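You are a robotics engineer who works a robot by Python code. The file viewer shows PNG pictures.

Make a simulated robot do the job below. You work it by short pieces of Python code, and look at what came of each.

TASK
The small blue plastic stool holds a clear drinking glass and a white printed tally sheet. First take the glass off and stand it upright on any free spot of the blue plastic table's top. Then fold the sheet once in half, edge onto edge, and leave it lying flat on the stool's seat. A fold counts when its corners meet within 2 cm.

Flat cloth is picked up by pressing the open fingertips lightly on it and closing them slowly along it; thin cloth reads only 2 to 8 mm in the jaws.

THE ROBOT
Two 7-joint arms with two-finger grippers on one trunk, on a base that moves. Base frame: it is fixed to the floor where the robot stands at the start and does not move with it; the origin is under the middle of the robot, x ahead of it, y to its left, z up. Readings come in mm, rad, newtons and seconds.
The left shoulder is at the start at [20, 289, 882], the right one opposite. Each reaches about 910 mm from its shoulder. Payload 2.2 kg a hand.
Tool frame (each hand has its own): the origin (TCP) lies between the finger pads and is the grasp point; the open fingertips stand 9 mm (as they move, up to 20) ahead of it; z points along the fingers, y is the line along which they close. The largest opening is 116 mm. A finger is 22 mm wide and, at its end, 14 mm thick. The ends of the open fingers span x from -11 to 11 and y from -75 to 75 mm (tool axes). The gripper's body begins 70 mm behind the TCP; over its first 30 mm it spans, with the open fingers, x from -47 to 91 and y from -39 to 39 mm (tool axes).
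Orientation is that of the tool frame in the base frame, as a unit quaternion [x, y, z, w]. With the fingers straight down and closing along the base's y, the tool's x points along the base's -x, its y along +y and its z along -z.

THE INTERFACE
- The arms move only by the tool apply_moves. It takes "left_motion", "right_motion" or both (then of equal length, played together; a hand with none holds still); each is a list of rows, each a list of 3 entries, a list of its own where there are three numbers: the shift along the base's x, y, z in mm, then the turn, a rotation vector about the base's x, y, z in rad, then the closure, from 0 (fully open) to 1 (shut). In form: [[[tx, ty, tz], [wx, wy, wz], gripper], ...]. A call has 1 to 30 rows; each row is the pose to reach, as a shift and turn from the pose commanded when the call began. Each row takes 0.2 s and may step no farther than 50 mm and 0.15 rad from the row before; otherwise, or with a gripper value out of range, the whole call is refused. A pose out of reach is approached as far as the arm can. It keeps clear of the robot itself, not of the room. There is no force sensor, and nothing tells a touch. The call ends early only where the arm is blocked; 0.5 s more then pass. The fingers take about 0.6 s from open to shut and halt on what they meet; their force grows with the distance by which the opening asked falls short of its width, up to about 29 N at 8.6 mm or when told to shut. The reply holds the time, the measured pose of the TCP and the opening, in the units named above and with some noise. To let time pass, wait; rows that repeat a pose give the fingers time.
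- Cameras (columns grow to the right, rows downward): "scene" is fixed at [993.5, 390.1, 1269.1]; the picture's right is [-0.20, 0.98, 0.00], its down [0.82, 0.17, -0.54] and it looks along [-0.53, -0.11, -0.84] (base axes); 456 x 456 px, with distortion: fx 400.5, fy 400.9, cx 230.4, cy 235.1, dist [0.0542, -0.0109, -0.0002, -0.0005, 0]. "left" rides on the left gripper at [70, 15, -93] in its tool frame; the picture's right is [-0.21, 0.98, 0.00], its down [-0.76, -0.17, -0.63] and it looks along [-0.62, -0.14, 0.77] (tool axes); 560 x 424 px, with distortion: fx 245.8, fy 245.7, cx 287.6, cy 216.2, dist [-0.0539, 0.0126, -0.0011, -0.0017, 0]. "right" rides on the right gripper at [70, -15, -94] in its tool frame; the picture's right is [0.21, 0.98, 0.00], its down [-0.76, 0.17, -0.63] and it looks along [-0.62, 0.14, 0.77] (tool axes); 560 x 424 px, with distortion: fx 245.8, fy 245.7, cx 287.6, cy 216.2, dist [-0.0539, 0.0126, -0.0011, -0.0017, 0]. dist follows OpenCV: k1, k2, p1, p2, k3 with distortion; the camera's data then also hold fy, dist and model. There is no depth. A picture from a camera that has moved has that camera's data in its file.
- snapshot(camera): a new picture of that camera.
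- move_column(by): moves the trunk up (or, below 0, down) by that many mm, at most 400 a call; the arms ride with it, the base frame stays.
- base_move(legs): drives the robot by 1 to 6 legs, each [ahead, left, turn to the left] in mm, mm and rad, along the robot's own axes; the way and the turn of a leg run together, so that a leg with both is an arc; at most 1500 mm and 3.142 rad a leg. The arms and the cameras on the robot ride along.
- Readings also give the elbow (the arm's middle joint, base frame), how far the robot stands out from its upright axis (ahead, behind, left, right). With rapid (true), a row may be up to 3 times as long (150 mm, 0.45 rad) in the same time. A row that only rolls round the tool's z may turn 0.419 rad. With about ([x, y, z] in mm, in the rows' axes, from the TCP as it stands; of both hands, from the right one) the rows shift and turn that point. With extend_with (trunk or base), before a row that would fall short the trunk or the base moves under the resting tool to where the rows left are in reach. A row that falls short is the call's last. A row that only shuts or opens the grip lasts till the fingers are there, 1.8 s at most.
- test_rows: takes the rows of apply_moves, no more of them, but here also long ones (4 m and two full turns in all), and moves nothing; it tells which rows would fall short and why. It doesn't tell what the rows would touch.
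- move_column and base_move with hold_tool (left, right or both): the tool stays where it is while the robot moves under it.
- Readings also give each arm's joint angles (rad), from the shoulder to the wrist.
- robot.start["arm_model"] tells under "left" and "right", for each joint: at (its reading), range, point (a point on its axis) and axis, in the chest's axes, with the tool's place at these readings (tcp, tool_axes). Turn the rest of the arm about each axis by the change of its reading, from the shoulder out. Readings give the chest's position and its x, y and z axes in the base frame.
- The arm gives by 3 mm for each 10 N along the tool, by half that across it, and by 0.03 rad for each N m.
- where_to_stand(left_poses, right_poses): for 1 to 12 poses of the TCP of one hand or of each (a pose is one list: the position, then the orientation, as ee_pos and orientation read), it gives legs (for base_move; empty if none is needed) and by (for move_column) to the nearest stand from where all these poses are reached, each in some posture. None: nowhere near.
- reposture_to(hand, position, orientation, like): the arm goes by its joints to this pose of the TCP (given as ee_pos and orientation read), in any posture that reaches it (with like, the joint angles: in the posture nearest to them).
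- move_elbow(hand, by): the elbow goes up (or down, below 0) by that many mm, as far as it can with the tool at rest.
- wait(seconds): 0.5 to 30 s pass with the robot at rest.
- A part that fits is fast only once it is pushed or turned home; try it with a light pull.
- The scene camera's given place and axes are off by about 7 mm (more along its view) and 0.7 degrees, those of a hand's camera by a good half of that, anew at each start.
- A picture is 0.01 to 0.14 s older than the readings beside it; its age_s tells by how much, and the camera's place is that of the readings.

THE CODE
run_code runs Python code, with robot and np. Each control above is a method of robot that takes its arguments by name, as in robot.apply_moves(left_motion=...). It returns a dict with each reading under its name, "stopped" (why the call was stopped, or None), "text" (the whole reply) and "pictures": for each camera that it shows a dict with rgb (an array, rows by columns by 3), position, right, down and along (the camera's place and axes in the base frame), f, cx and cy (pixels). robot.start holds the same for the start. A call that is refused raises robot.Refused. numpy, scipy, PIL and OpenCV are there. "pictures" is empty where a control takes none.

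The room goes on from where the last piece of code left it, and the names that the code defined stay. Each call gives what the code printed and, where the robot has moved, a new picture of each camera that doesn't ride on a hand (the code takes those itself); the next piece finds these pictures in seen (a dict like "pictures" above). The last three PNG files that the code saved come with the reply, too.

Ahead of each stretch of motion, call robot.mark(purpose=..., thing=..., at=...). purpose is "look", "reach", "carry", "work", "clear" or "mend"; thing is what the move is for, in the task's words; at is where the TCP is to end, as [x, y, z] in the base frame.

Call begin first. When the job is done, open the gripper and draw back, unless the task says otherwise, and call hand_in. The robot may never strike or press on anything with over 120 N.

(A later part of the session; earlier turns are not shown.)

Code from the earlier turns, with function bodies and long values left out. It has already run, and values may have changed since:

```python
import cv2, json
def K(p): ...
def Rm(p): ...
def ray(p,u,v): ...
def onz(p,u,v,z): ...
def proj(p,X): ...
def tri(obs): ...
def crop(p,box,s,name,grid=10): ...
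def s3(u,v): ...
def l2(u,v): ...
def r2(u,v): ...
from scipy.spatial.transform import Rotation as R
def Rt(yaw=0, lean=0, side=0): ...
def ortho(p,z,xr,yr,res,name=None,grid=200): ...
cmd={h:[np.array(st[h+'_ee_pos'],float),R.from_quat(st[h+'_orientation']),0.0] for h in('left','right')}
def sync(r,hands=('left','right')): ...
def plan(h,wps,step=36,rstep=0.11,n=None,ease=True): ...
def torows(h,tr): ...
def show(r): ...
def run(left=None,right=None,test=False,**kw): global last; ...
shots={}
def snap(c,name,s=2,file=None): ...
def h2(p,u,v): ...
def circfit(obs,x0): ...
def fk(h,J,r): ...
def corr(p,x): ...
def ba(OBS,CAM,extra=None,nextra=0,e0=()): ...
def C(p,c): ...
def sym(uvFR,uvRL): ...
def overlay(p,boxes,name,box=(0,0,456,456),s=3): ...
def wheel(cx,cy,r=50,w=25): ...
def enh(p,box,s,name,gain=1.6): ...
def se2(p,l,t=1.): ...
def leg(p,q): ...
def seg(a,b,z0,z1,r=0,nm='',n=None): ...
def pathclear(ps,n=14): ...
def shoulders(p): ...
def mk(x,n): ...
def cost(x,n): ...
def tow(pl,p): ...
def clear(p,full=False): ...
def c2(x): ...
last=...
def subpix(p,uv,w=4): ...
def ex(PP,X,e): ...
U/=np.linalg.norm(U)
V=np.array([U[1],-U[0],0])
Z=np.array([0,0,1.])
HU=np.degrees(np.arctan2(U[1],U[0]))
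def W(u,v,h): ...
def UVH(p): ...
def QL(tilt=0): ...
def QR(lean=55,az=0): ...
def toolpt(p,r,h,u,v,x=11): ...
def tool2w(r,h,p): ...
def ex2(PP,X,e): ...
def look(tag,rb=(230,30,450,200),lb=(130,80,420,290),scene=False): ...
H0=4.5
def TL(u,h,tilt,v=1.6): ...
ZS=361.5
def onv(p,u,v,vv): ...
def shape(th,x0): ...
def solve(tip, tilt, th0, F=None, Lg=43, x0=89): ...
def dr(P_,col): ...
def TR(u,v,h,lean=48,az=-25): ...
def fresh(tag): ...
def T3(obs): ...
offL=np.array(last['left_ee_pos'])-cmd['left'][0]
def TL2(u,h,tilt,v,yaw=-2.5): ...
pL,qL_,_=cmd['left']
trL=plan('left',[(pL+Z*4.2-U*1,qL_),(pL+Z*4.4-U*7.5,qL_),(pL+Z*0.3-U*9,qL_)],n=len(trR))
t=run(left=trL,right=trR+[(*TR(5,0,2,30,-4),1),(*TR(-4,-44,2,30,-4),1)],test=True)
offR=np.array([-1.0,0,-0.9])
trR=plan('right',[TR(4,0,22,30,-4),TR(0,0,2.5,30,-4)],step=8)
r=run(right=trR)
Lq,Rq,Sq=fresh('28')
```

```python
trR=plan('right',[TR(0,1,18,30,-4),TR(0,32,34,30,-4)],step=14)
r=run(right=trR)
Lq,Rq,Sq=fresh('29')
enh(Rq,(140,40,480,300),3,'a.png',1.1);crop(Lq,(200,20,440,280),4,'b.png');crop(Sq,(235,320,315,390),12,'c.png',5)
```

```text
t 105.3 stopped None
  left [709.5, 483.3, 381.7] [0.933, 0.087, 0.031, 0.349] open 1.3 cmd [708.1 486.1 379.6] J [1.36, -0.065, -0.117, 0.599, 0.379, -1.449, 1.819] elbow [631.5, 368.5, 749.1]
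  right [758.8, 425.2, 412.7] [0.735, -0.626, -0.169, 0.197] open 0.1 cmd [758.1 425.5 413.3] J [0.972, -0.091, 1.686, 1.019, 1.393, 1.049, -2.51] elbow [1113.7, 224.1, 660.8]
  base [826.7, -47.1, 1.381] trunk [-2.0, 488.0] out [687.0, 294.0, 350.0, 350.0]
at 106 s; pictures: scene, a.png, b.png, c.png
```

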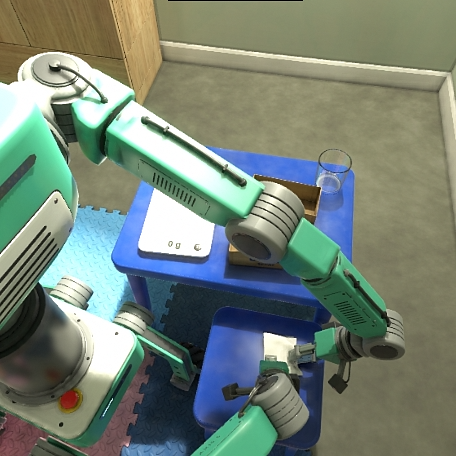

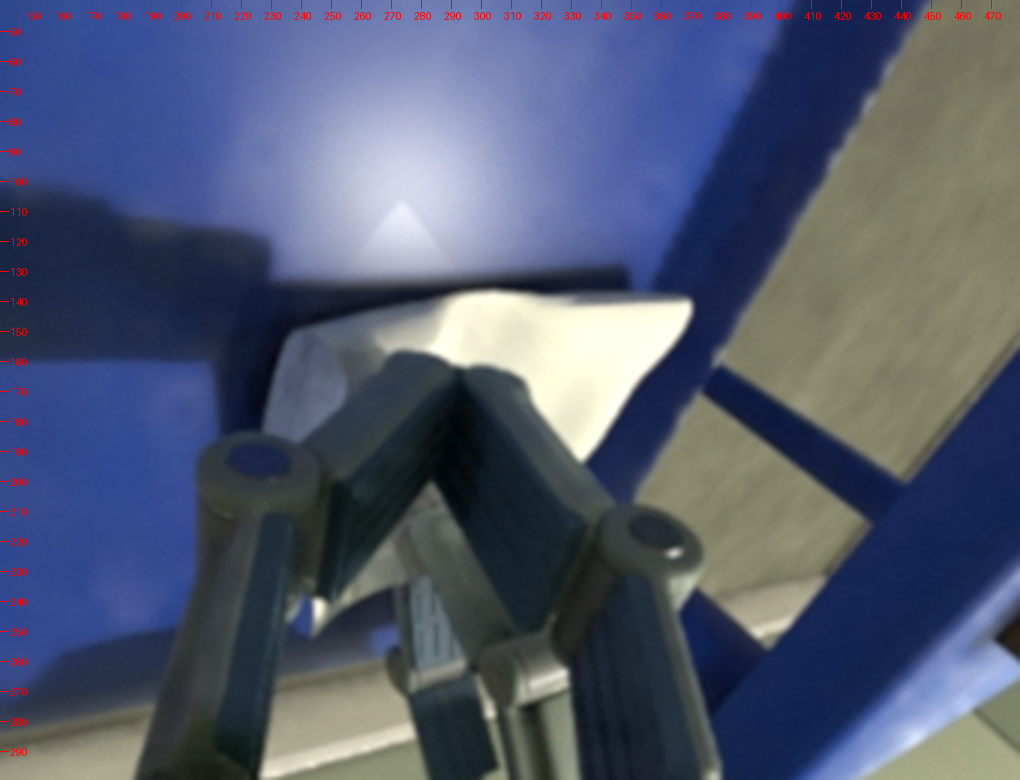

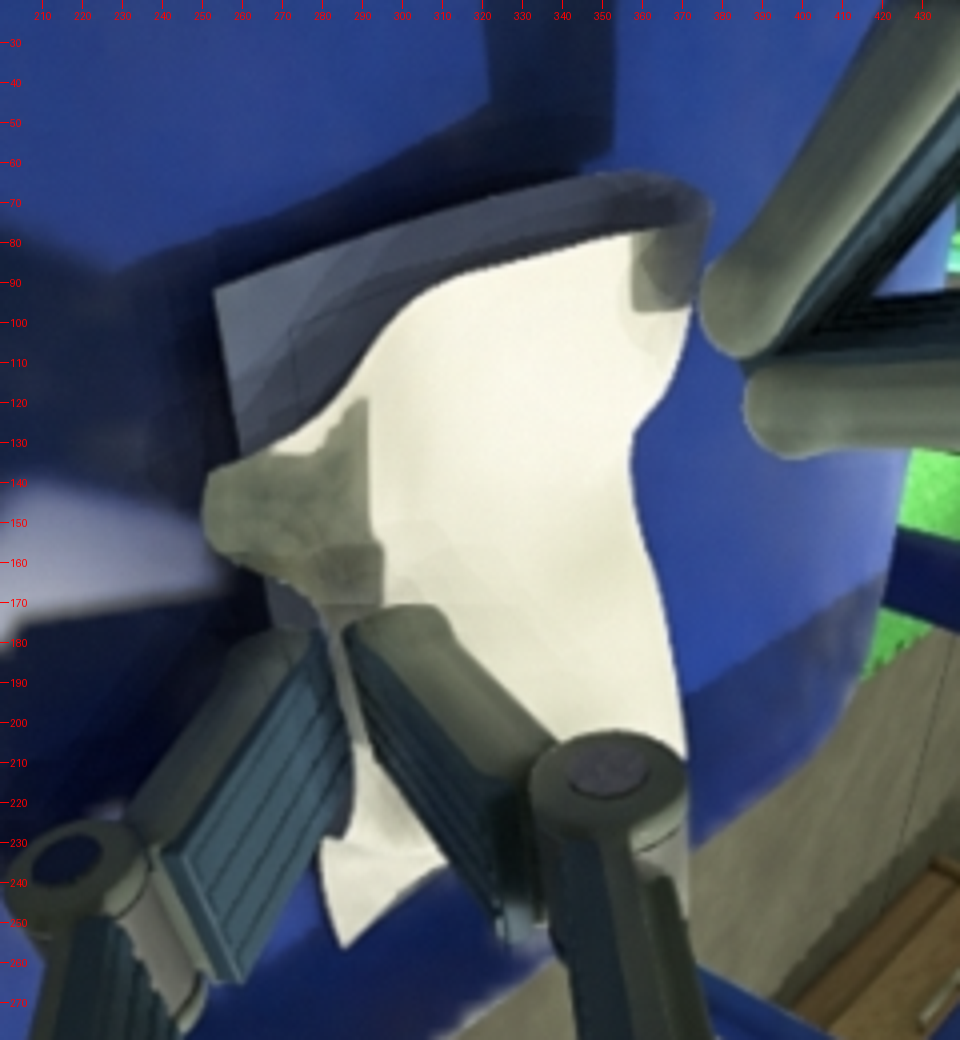

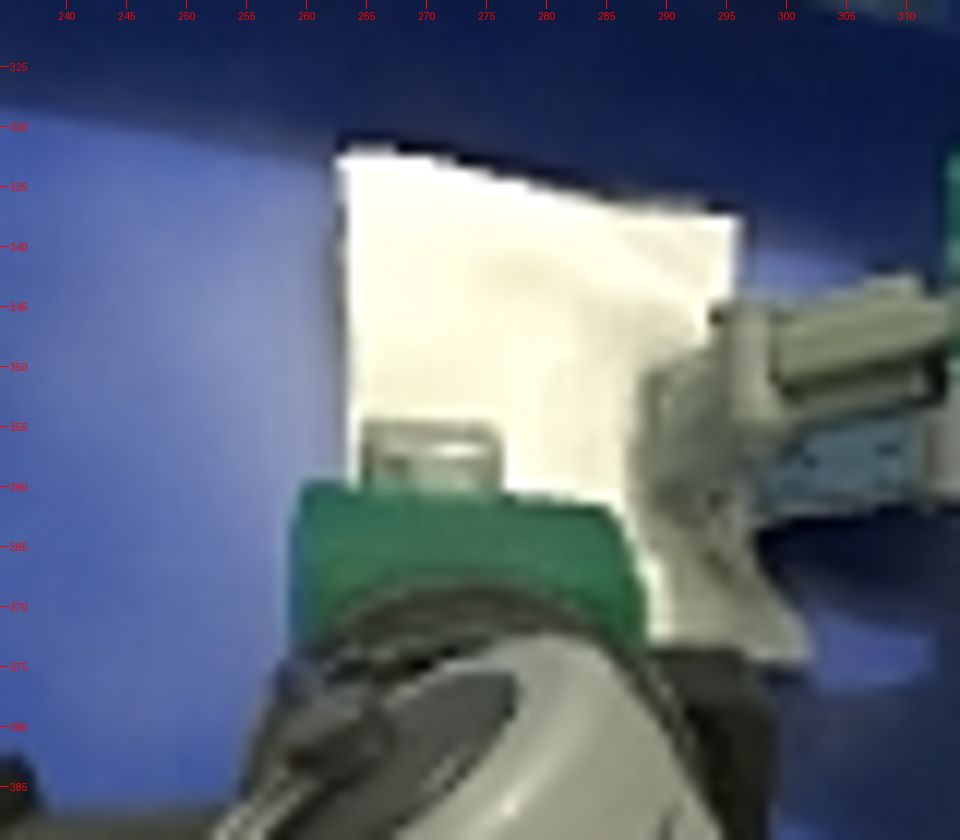

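```python
trR=plan('right',[TR(-1,35,20,30,-4),TR(-4,36,2.3,30,-4)],step=8)
r=run(right=trR)
print(UVH(tool2w(r,'right',[0,0,19.5]))-[0,0,H0],np.array(r['right_ee_pos'])-cmd['right'][0]-offR)
Lq,Rq,Sq=fresh('30')
enh(Rq,(160,60,500,320),3,'a.png',1.1);crop(Lq,(200,20,440,280),4,'b.png');crop(Sq,(235,320,315,390),12,'c.png',5)
```

```text
t 109.4 stopped None
  left [709.6, 483.0, 381.8] [0.932, 0.087, 0.031, 0.35] open 1.3 cmd [708.1 486.1 379.6] J [1.36, -0.065, -0.117, 0.599, 0.379, -1.45, 1.819] elbow [637.4, 362.3, 752.7]
  right [763.2, 422.3, 381.7] [0.735, -0.626, -0.17, 0.198] open 0.1 cmd [762.9 422.5 381.6] J [0.934, -0.108, 1.674, 0.942, 1.4, 1.011, -2.58] elbow [1103.7, 215.7, 648.6]
  base [826.7, -47.1, 1.381] trunk [-2.0, 488.0] out [687.0, 294.0, 350.0, 351.0]
[-4.4 37.1  3.4] [ 1.26797962 -0.19045667  1.01250463]
at 110 s; pictures: scene, a.png, b.png, c.png
```

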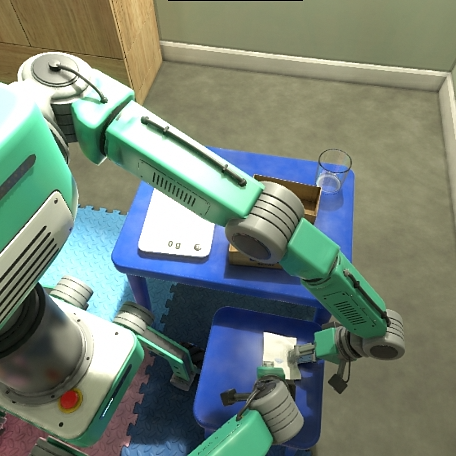

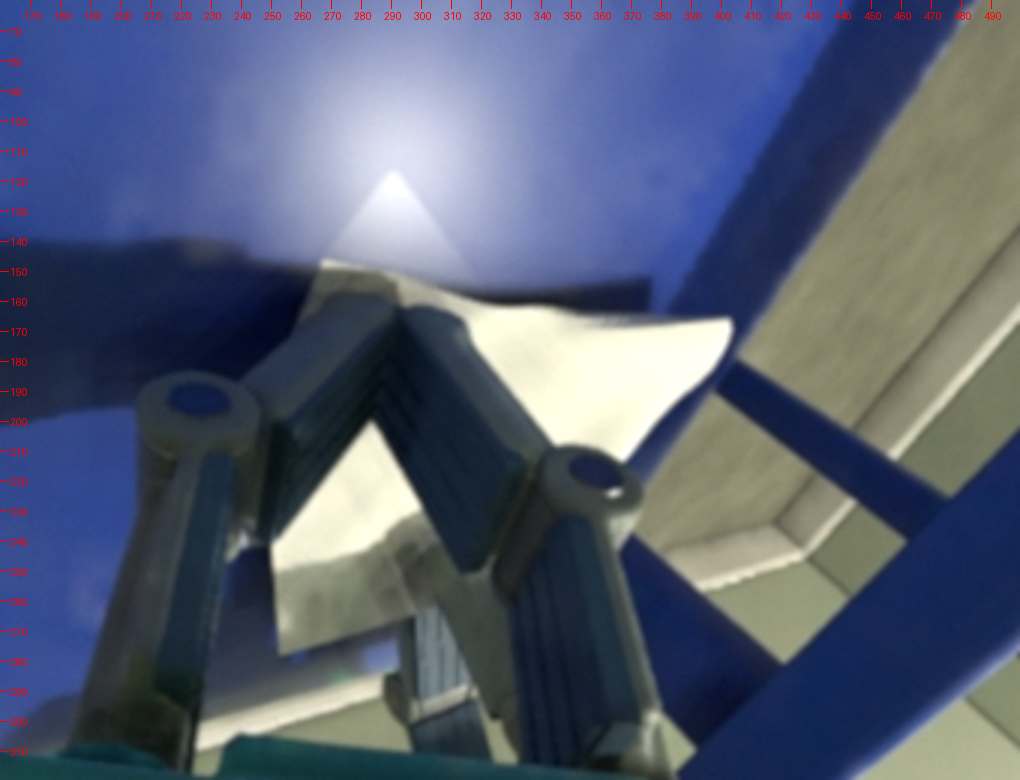

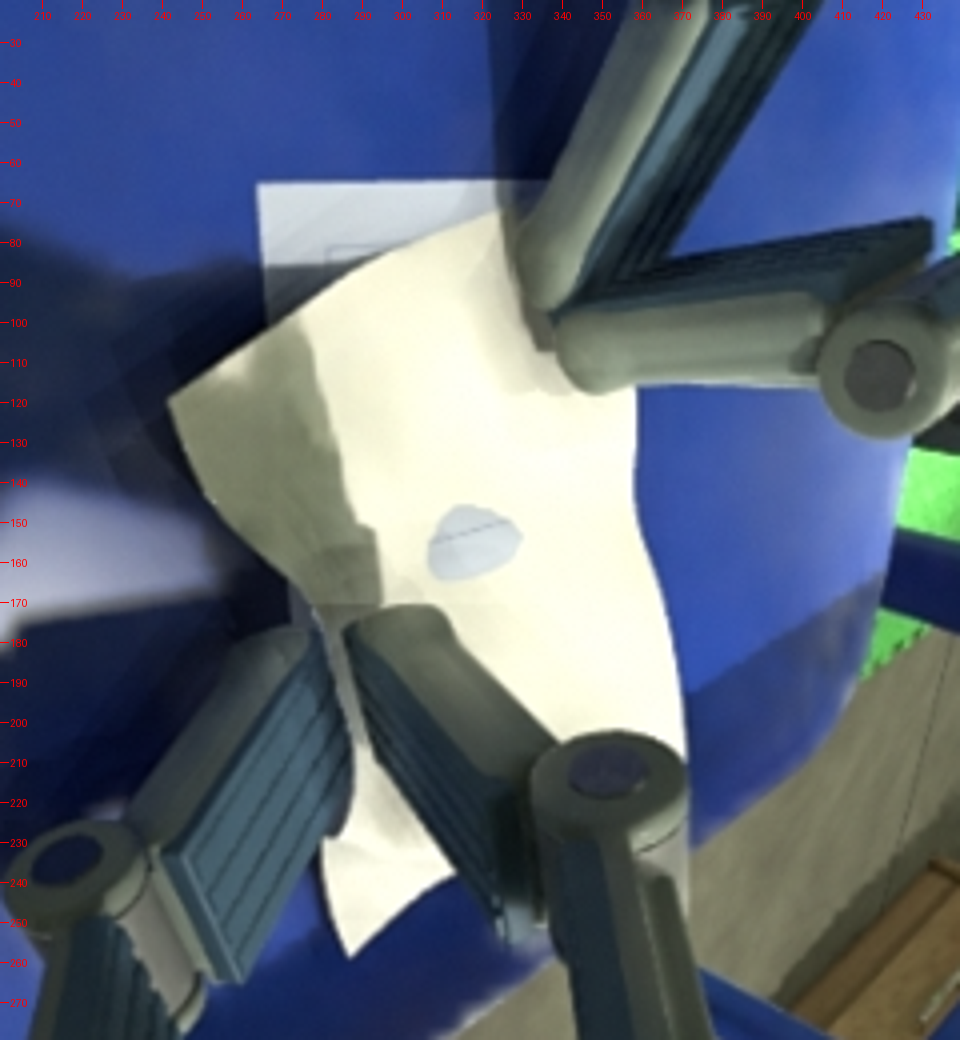

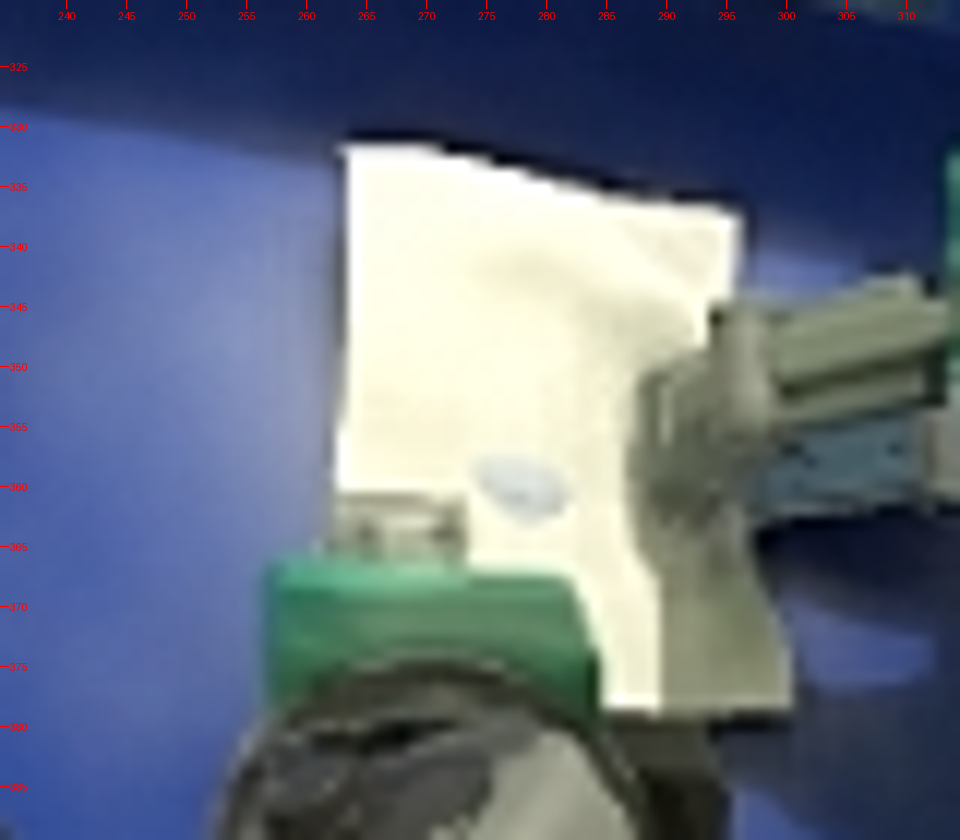

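```python
Lq,Rq,Sq=fresh('31')
enh(Rq,(200,120,420,300),5,'a.png',1.5);enh(Lq,(220,40,400,270),5,'b.png',1.0)
print('low far',UVH(onz(Lq,263.5,65,ZS)),'side',UVH(onz(Lq,320,64,ZS)),'edge',UVH(onz(Lq,266,100,ZS)),UVH(onz(Lq,272,170,ZS)))
print('top far',T3([(Lq,241,119),(Rq,253,278),(Sq,300.7,379)]),'top near',T3([(Lq,287,259),(Sq,296.3,337.3)]))
print('fold far',UVH(onz(Rq,267,146,ZS+1)),UVH(onz(Rq,290,150,ZS+1)),UVH(onz(Rq,320,160,ZS+4)),'fold near',T3([(Rq,402,166),(Sq,263,331.7)]))
print('patch',T3([(Lq,318,155),(Sq,277.7,360)]))
```

```text
low far [45.  67.3  4.5] side [10.5 57.5  4.5] edge [49.  53.5  4.5] [58.  20.2  4.5]
top far (array([69.6, 55.5, 11.1]), [1.0, 0.5, 1.4]) top near (array([ 71.1, -37.2,   5.5]), [0.9, 0.9])
fold far [-22.1  50.7   5.5] [-18.6  37.2   5.5] [-12.   18.2   8.5] fold near (array([ -5.8, -47.1,  14.6]), [0.9, 0.9])
patch (array([24.2, 12.1,  0.3]), [0.9, 0.9])
at 112 s; pictures: a.png, b.png
```

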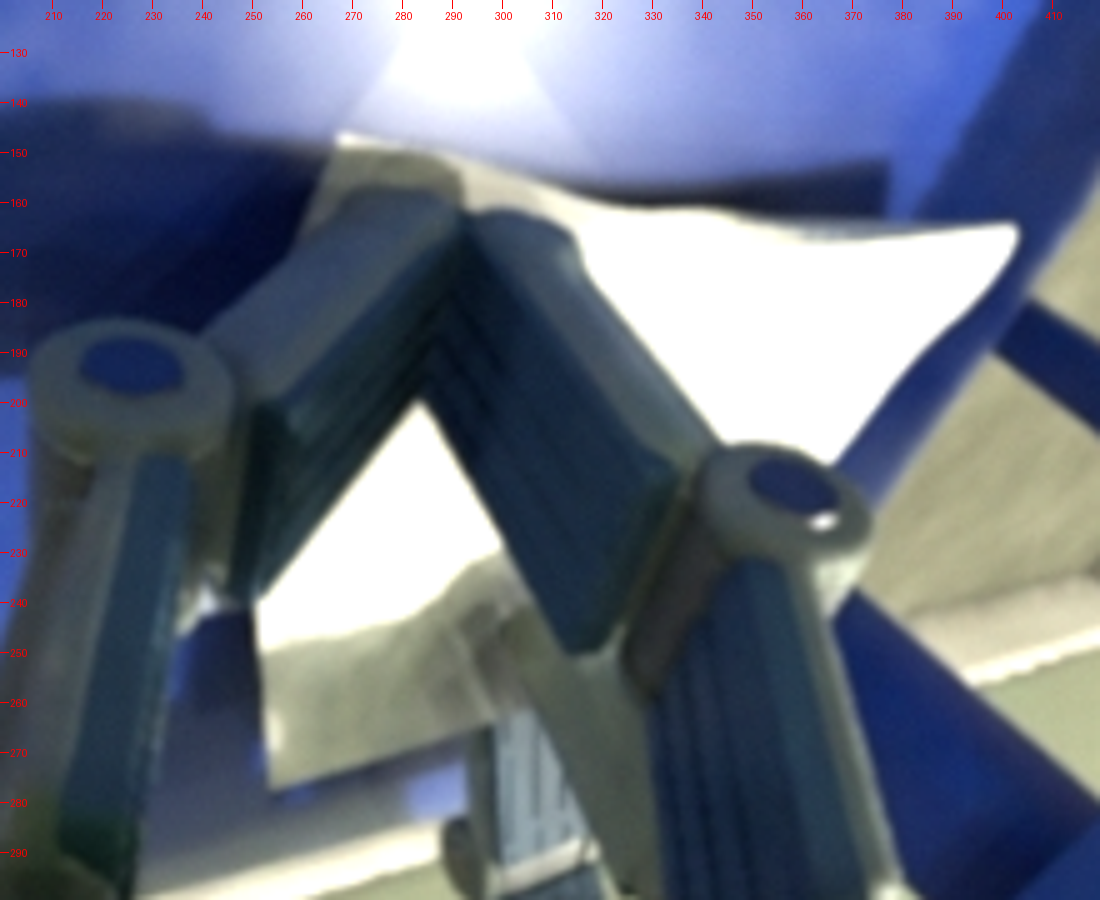

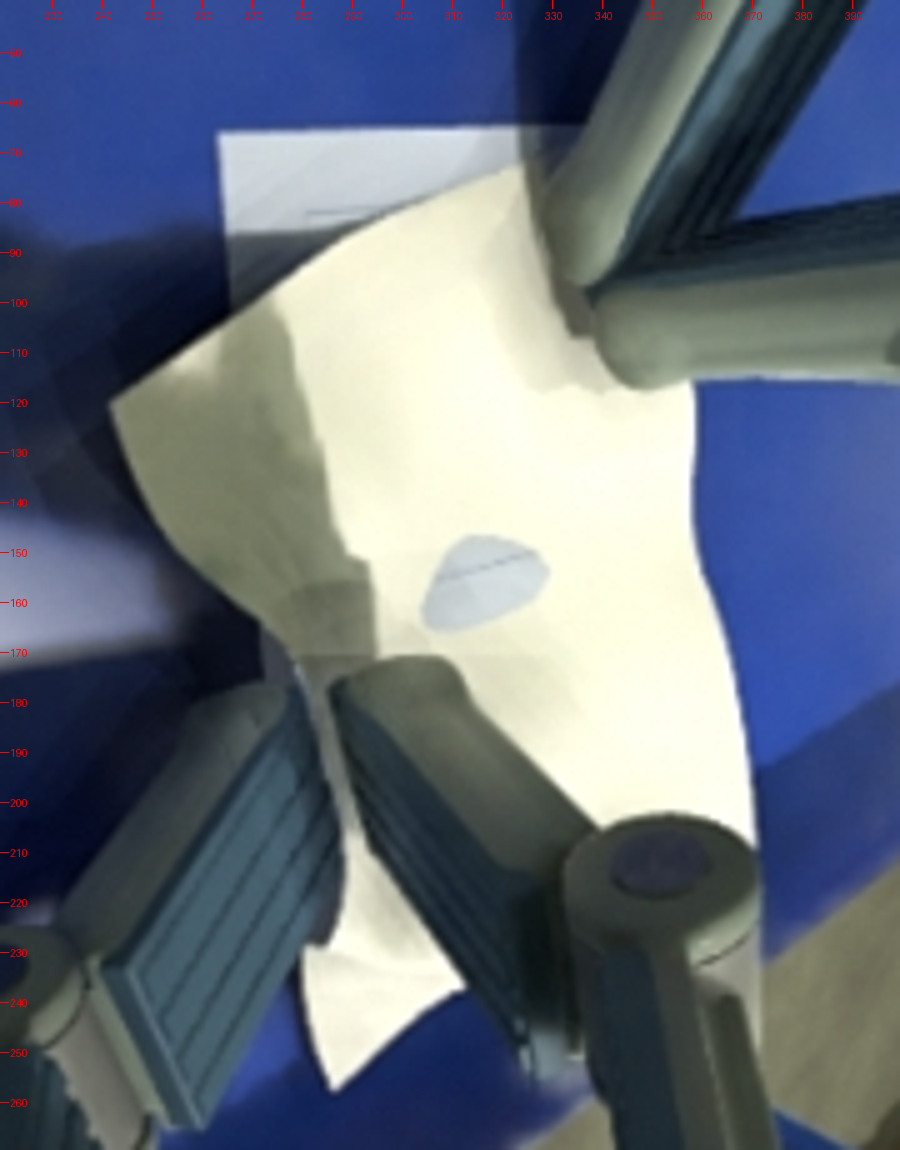

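```python
trR=plan('right',[TR(-3,38,15,30,-4),TR(15,68,26,36,-8)],step=14)
robot.mark(purpose='mend',thing='tally sheet',at=[float(x) for x in TR(35,55,5,40,-8)[0]])
r=run(right=trR)
robot.wait(seconds=1.0)
Lq,Rq,Sq=fresh('32')
enh(Rq,(220,20,480,260),4,'a.png',1.2);crop(Lq,(200,20,440,280),4,'b.png');crop(Sq,(245,320,315,390),12,'c.png',5)
```

```text
t 114.3 stopped None
  left [709.5, 483.1, 381.7] [0.933, 0.086, 0.031, 0.349] open 1.3 cmd [708.1 486.1 379.6] J [1.361, -0.065, -0.117, 0.6, 0.379, -1.449, 1.817] elbow [636.8, 366.6, 752.6]
  right [791.7, 446.1, 402.6] [0.701, -0.642, -0.209, 0.228] open 0.1 cmd [791.6 447.7 404.2] J [0.935, -0.021, 1.752, 0.986, 1.482, 0.991, -2.623] elbow [1135.8, 214.2, 647.0]
  base [826.7, -47.1, 1.381] trunk [-2.0, 488.0] out [687.0, 293.0, 350.0, 347.0]
at 116 s; pictures: scene, a.png, b.png, c.png
```

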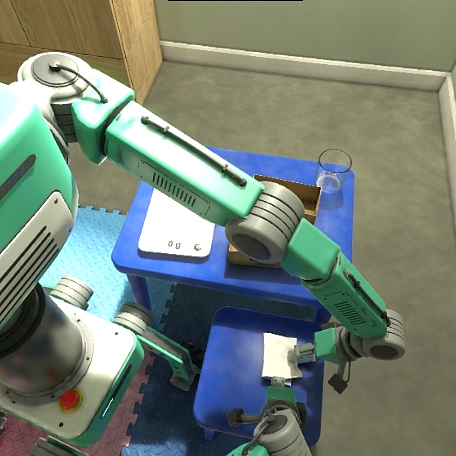

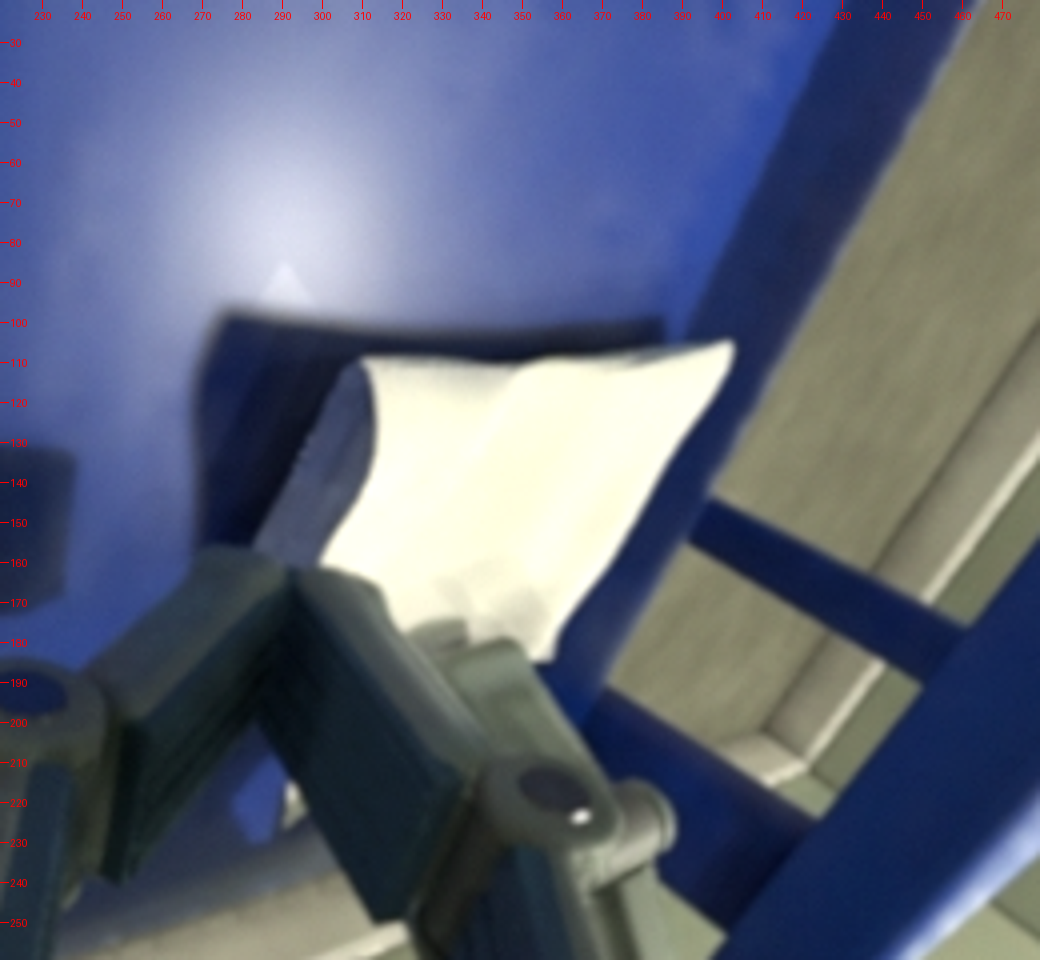

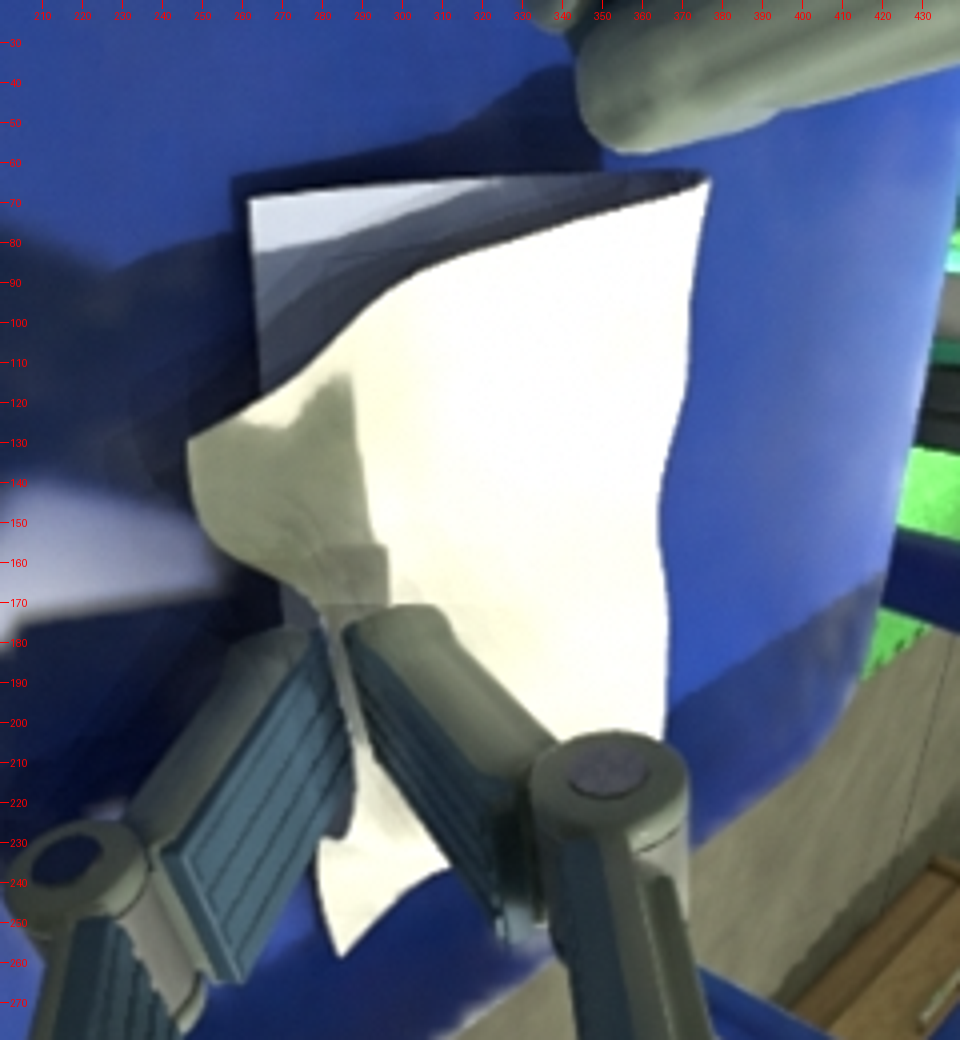

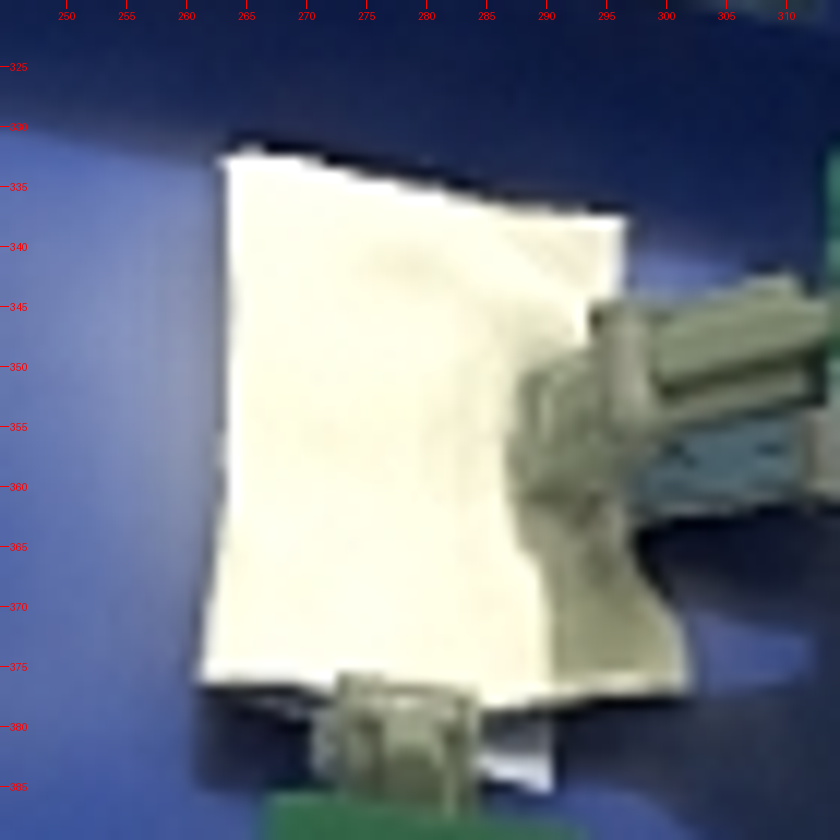

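```python
Lq,Rq,Sq=fresh('33')
ff=T3([(Lq,377,64.5),(Rq,310,108.5),(Sq,261,376.3)]);lf=T3([(Lq,261.5,69),(Sq,290.5,385.5)]);tf=T3([(Lq,246,129.5),(Sq,302,377.2)])
fn=T3([(Rq,403,105),(Sq,263,332.5)]);tn=T3([(Lq,284.5,258.5),(Sq,296.7,337.5),(Rq,358,185)])
print('fold far',ff,'low far',lf,'top far',tf,'fold near',fn,'top near',tn)
print(np.linalg.norm(ff[0]-lf[0]),np.linalg.norm(ff[0]-tf[0]),np.linalg.norm(fn[0]-tn[0]))
print('low edge',UVH(onz(Lq,264.5,115,ZS)),UVH(onz(Lq,269.5,170,ZS)))
g=Lq['rgb'].astype(float).mean(2)
im=np.clip((cv2.GaussianBlur(g,(0,0),0.8)-200)*4.6,0,255).astype('u1');q=dict(Lq);q['rgb']=np.dstack([im]*3);crop(q,(230,50,390,270),5,'a.png')
enh(Lq,(240,50,390,180),7,'b.png',1.8)
# facets of the sheet in the earlier close picture
q=dict(shots['L14']);g=q['rgb'].astype(float).mean(2);im=np.clip((g-150)*2.8,0,255).astype('u1');q['rgb']=np.dstack([im]*3);crop(q,(170,90,340,280),6,'c.png')
```

```text
fold far (array([-16.6,  50.3,  14.7]), [1.8, 1.0, 1.0]) low far (array([47.2, 66.9,  0.2]), [0.7, 0.7]) top far (array([71.8, 52.8, 15.1]), [1.3, 1.3]) fold near (array([ -6.1, -46.9,  10.7]), [0.3, 0.3]) top near (array([ 72.1, -37.5,   3.9]), [0.9, 0.9, 0.4])
67.5 88.43624822435652 79.05592956888178
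low edge [52.5 47.7  4.5] [59.7 21.   4.5]
at 118 s; pictures: a.png, b.png, c.png
```

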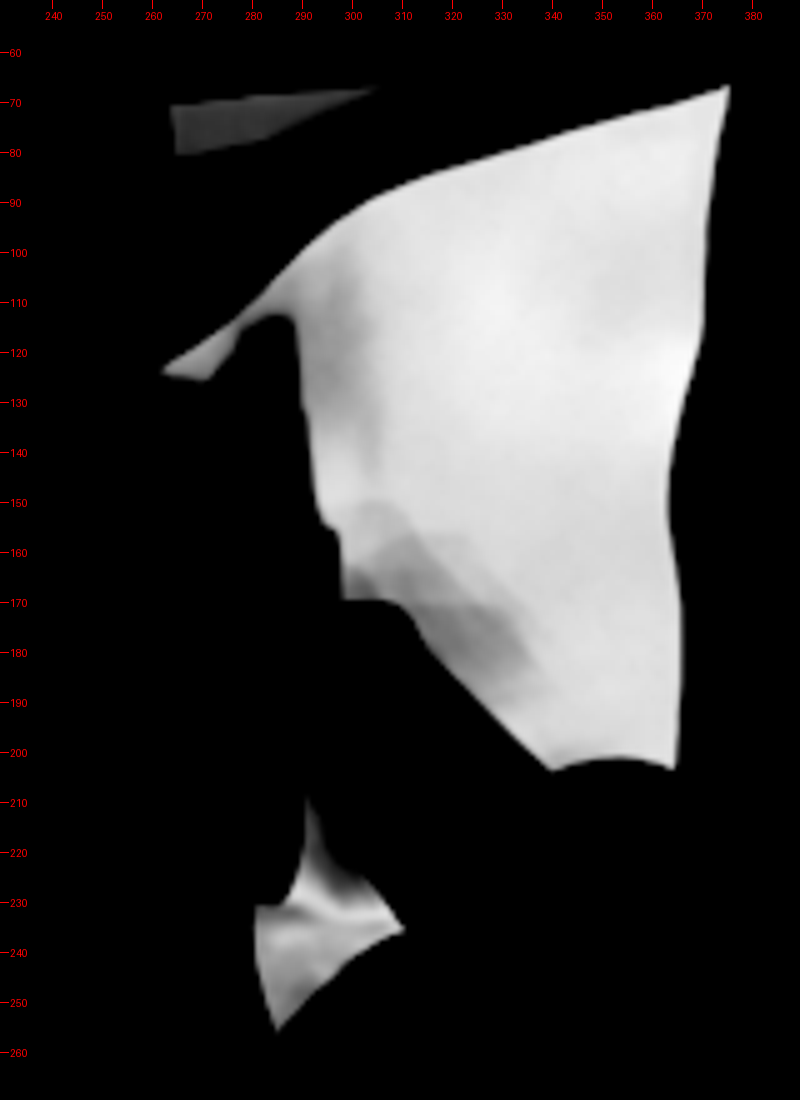

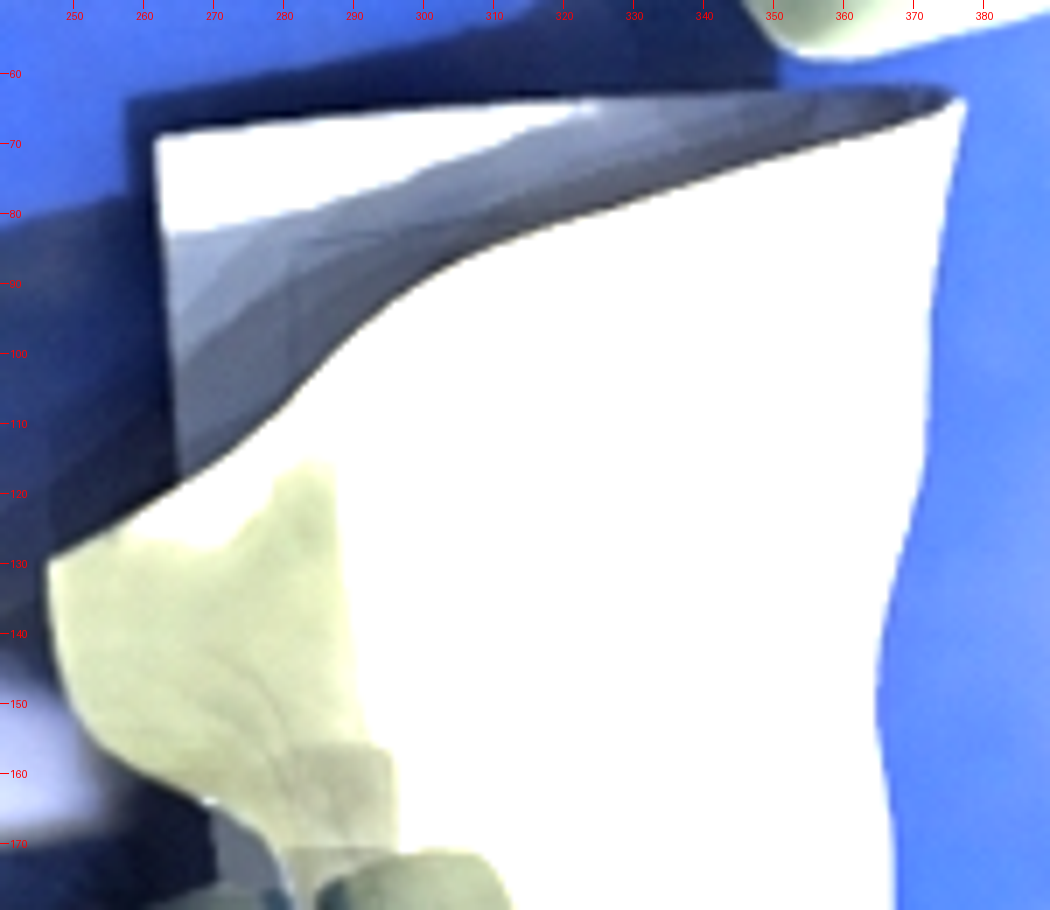

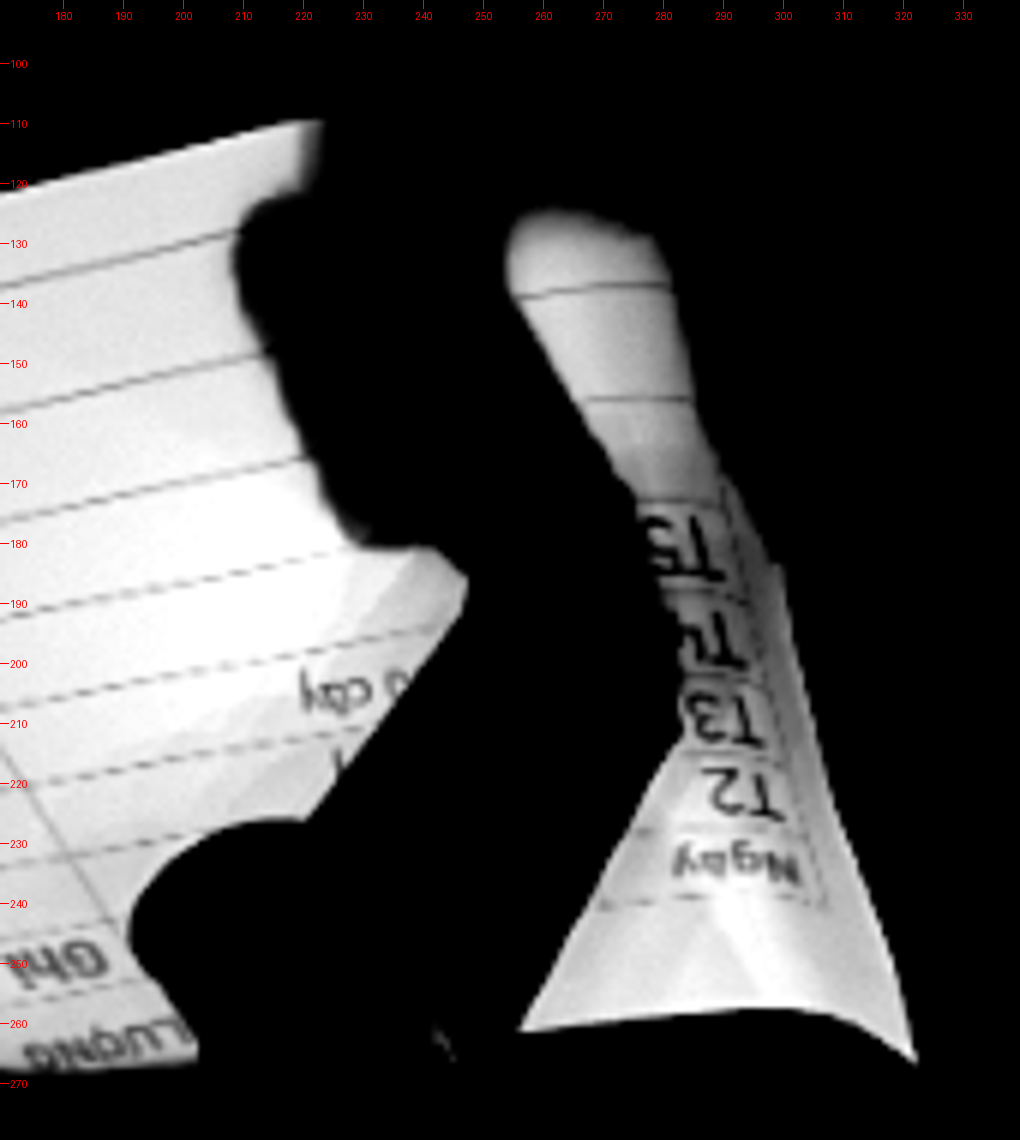

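```python
def QR2(back=8,yaw=10,side=0): return R.from_rotvec(Z*np.radians(yaw))*R.from_rotvec(V*np.radians(back))*R.from_rotvec(U*np.radians(side))*Rt(HU)
def PR(u,v,h,back=8,yaw=10,side=0,g=0.51): return (W(u,v,H0+h)-offR,QR2(back,yaw,side),g)
trR=plan('right',[PR(-20,50,64,3,2,20,0.8),PR(-41,12,46,8,10,3),PR(-41,11,23)],step=20,rstep=0.1)
t=run(right=trR+[PR(-13,6,23),PR(-13,6,60,20,5),PR(35,7,24,30,-3),PR(-8,3,22,30,-3)],test=True)
if 'every row' in t['text']:
    robot.mark(purpose='mend',thing='tally sheet',at=[float(x) for x in W(-13,6,27)])
    r=run(right=trR)
    print(UVH(r['right_ee_pos'])-[0,0,H0])
    Lq,Rq,Sq=fresh('34')
    enh(Rq,(120,80,460,340),3,'a.png',1.1);crop(Lq,(200,20,480,280),4,'b.png');crop(Sq,(235,320,315,390),12,'c.png',5)
```

```text
15 rows: every row is in reach
t 123.2 stopped None
  left [709.5, 483.1, 381.7] [0.933, 0.086, 0.031, 0.349] open 1.3 cmd [708.1 486.1 379.6] J [1.365, -0.066, -0.117, 0.607, 0.379, -1.447, 1.817] elbow [636.8, 366.6, 752.6]
  right [737.4, 378.5, 384.3] [0.833, -0.549, -0.06, -0.038] open 54.7 cmd [737.3 379.3 385.4] J [1.054, -0.267, 1.367, 1.096, 1.025, 1.213, -2.229] elbow [1049.6, 230.5, 682.4]
  base [826.7, -47.2, 1.381] trunk [-2.0, 488.0] out [687.0, 294.0, 351.0, 358.0]
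[-42.   11.9  22.8]
at 123 s; pictures: scene, a.png, b.png, c.png
```

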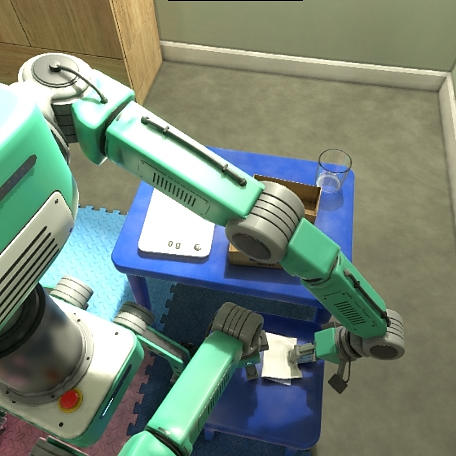

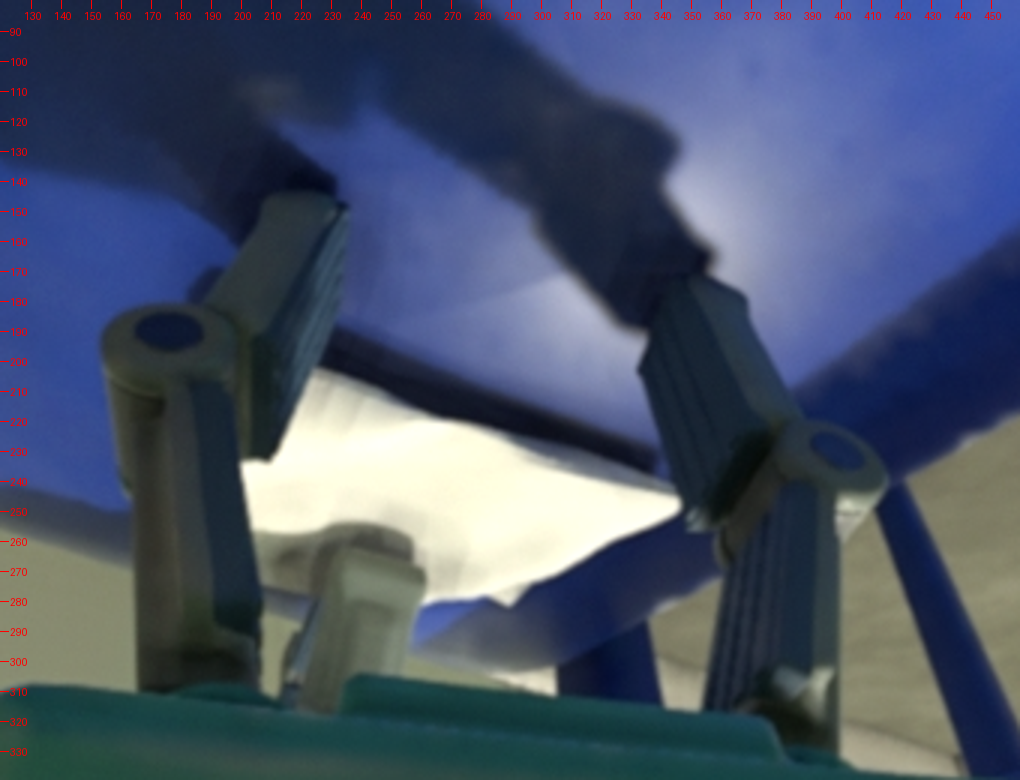

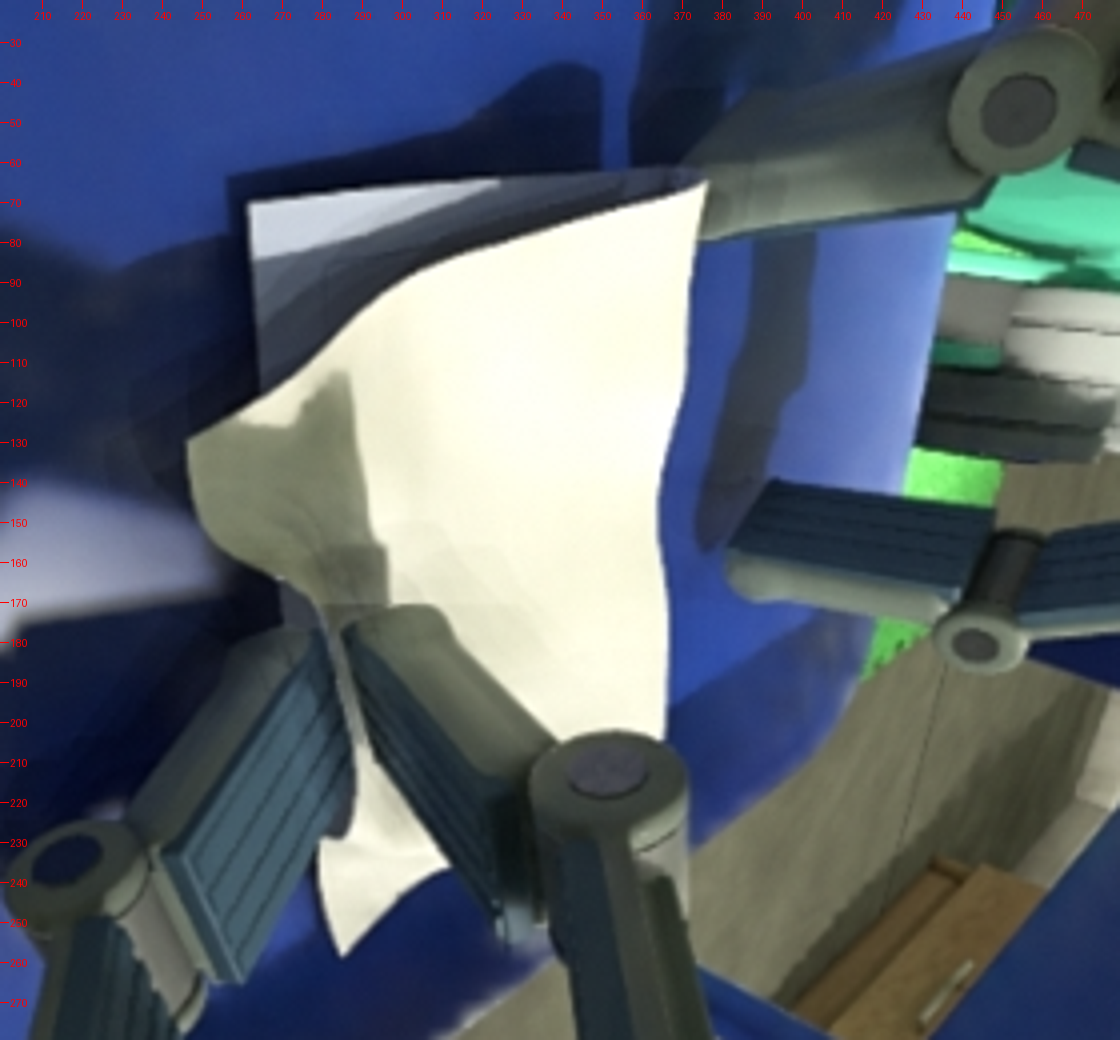

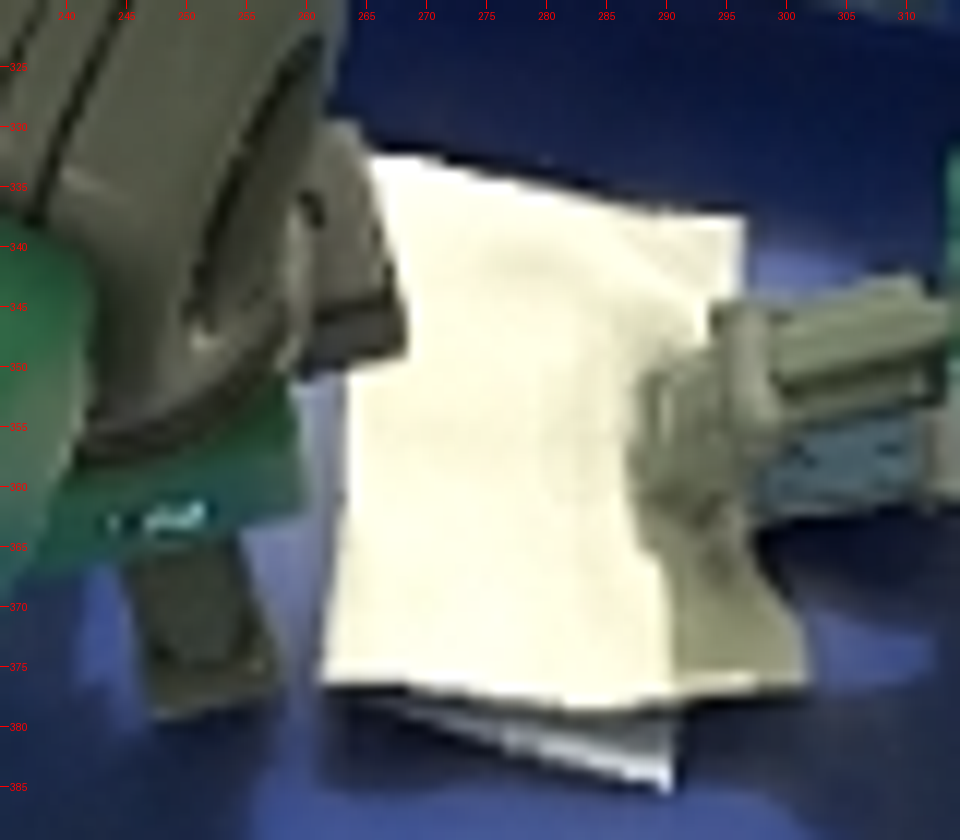

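```python
trR=plan('right',[PR(-33,8,23),PR(-15,5,23)],step=5)
pL,qL_,_=cmd['left'];pL0=pL.copy()
trL=[(pL+Z*2.2,qL_,1),(pL+Z*4.5,qL_,1)]
r=run(left=trL,right=trR)
print(UVH(r['right_ee_pos'])-[0,0,H0],UVH(tool2w(r,'left',[0,0,19.5]))-[0,0,H0])
Lq,Rq,Sq=fresh('35')
enh(Rq,(120,80,460,340),3,'a.png',1.1);crop(Lq,(200,20,480,280),4,'b.png');crop(Sq,(235,320,315,390),12,'c.png',5)
```

```text
t 128.2 stopped None
  left [709.2, 483.5, 385.0] [0.933, 0.086, 0.031, 0.349] open 1.6 cmd [708.1 486.1 384.1] J [1.374, -0.068, -0.119, 0.62, 0.379, -1.442, 1.817] elbow [638.6, 365.3, 757.1]
  right [726.9, 402.1, 384.2] [0.833, -0.549, -0.06, -0.036] open 54.7 cmd [725.6 403.2 385.4] J [1.091, -0.351, 1.314, 0.927, 1.134, 1.145, -2.307] elbow [1019.2, 229.9, 699.4]
  base [826.7, -47.1, 1.381] trunk [-2.0, 488.0] out [687.0, 294.0, 351.0, 360.0]
[-16.6   7.   22.7] [53.9  7.5  8.8]
at 128 s; pictures: scene, a.png, b.png, c.png
```

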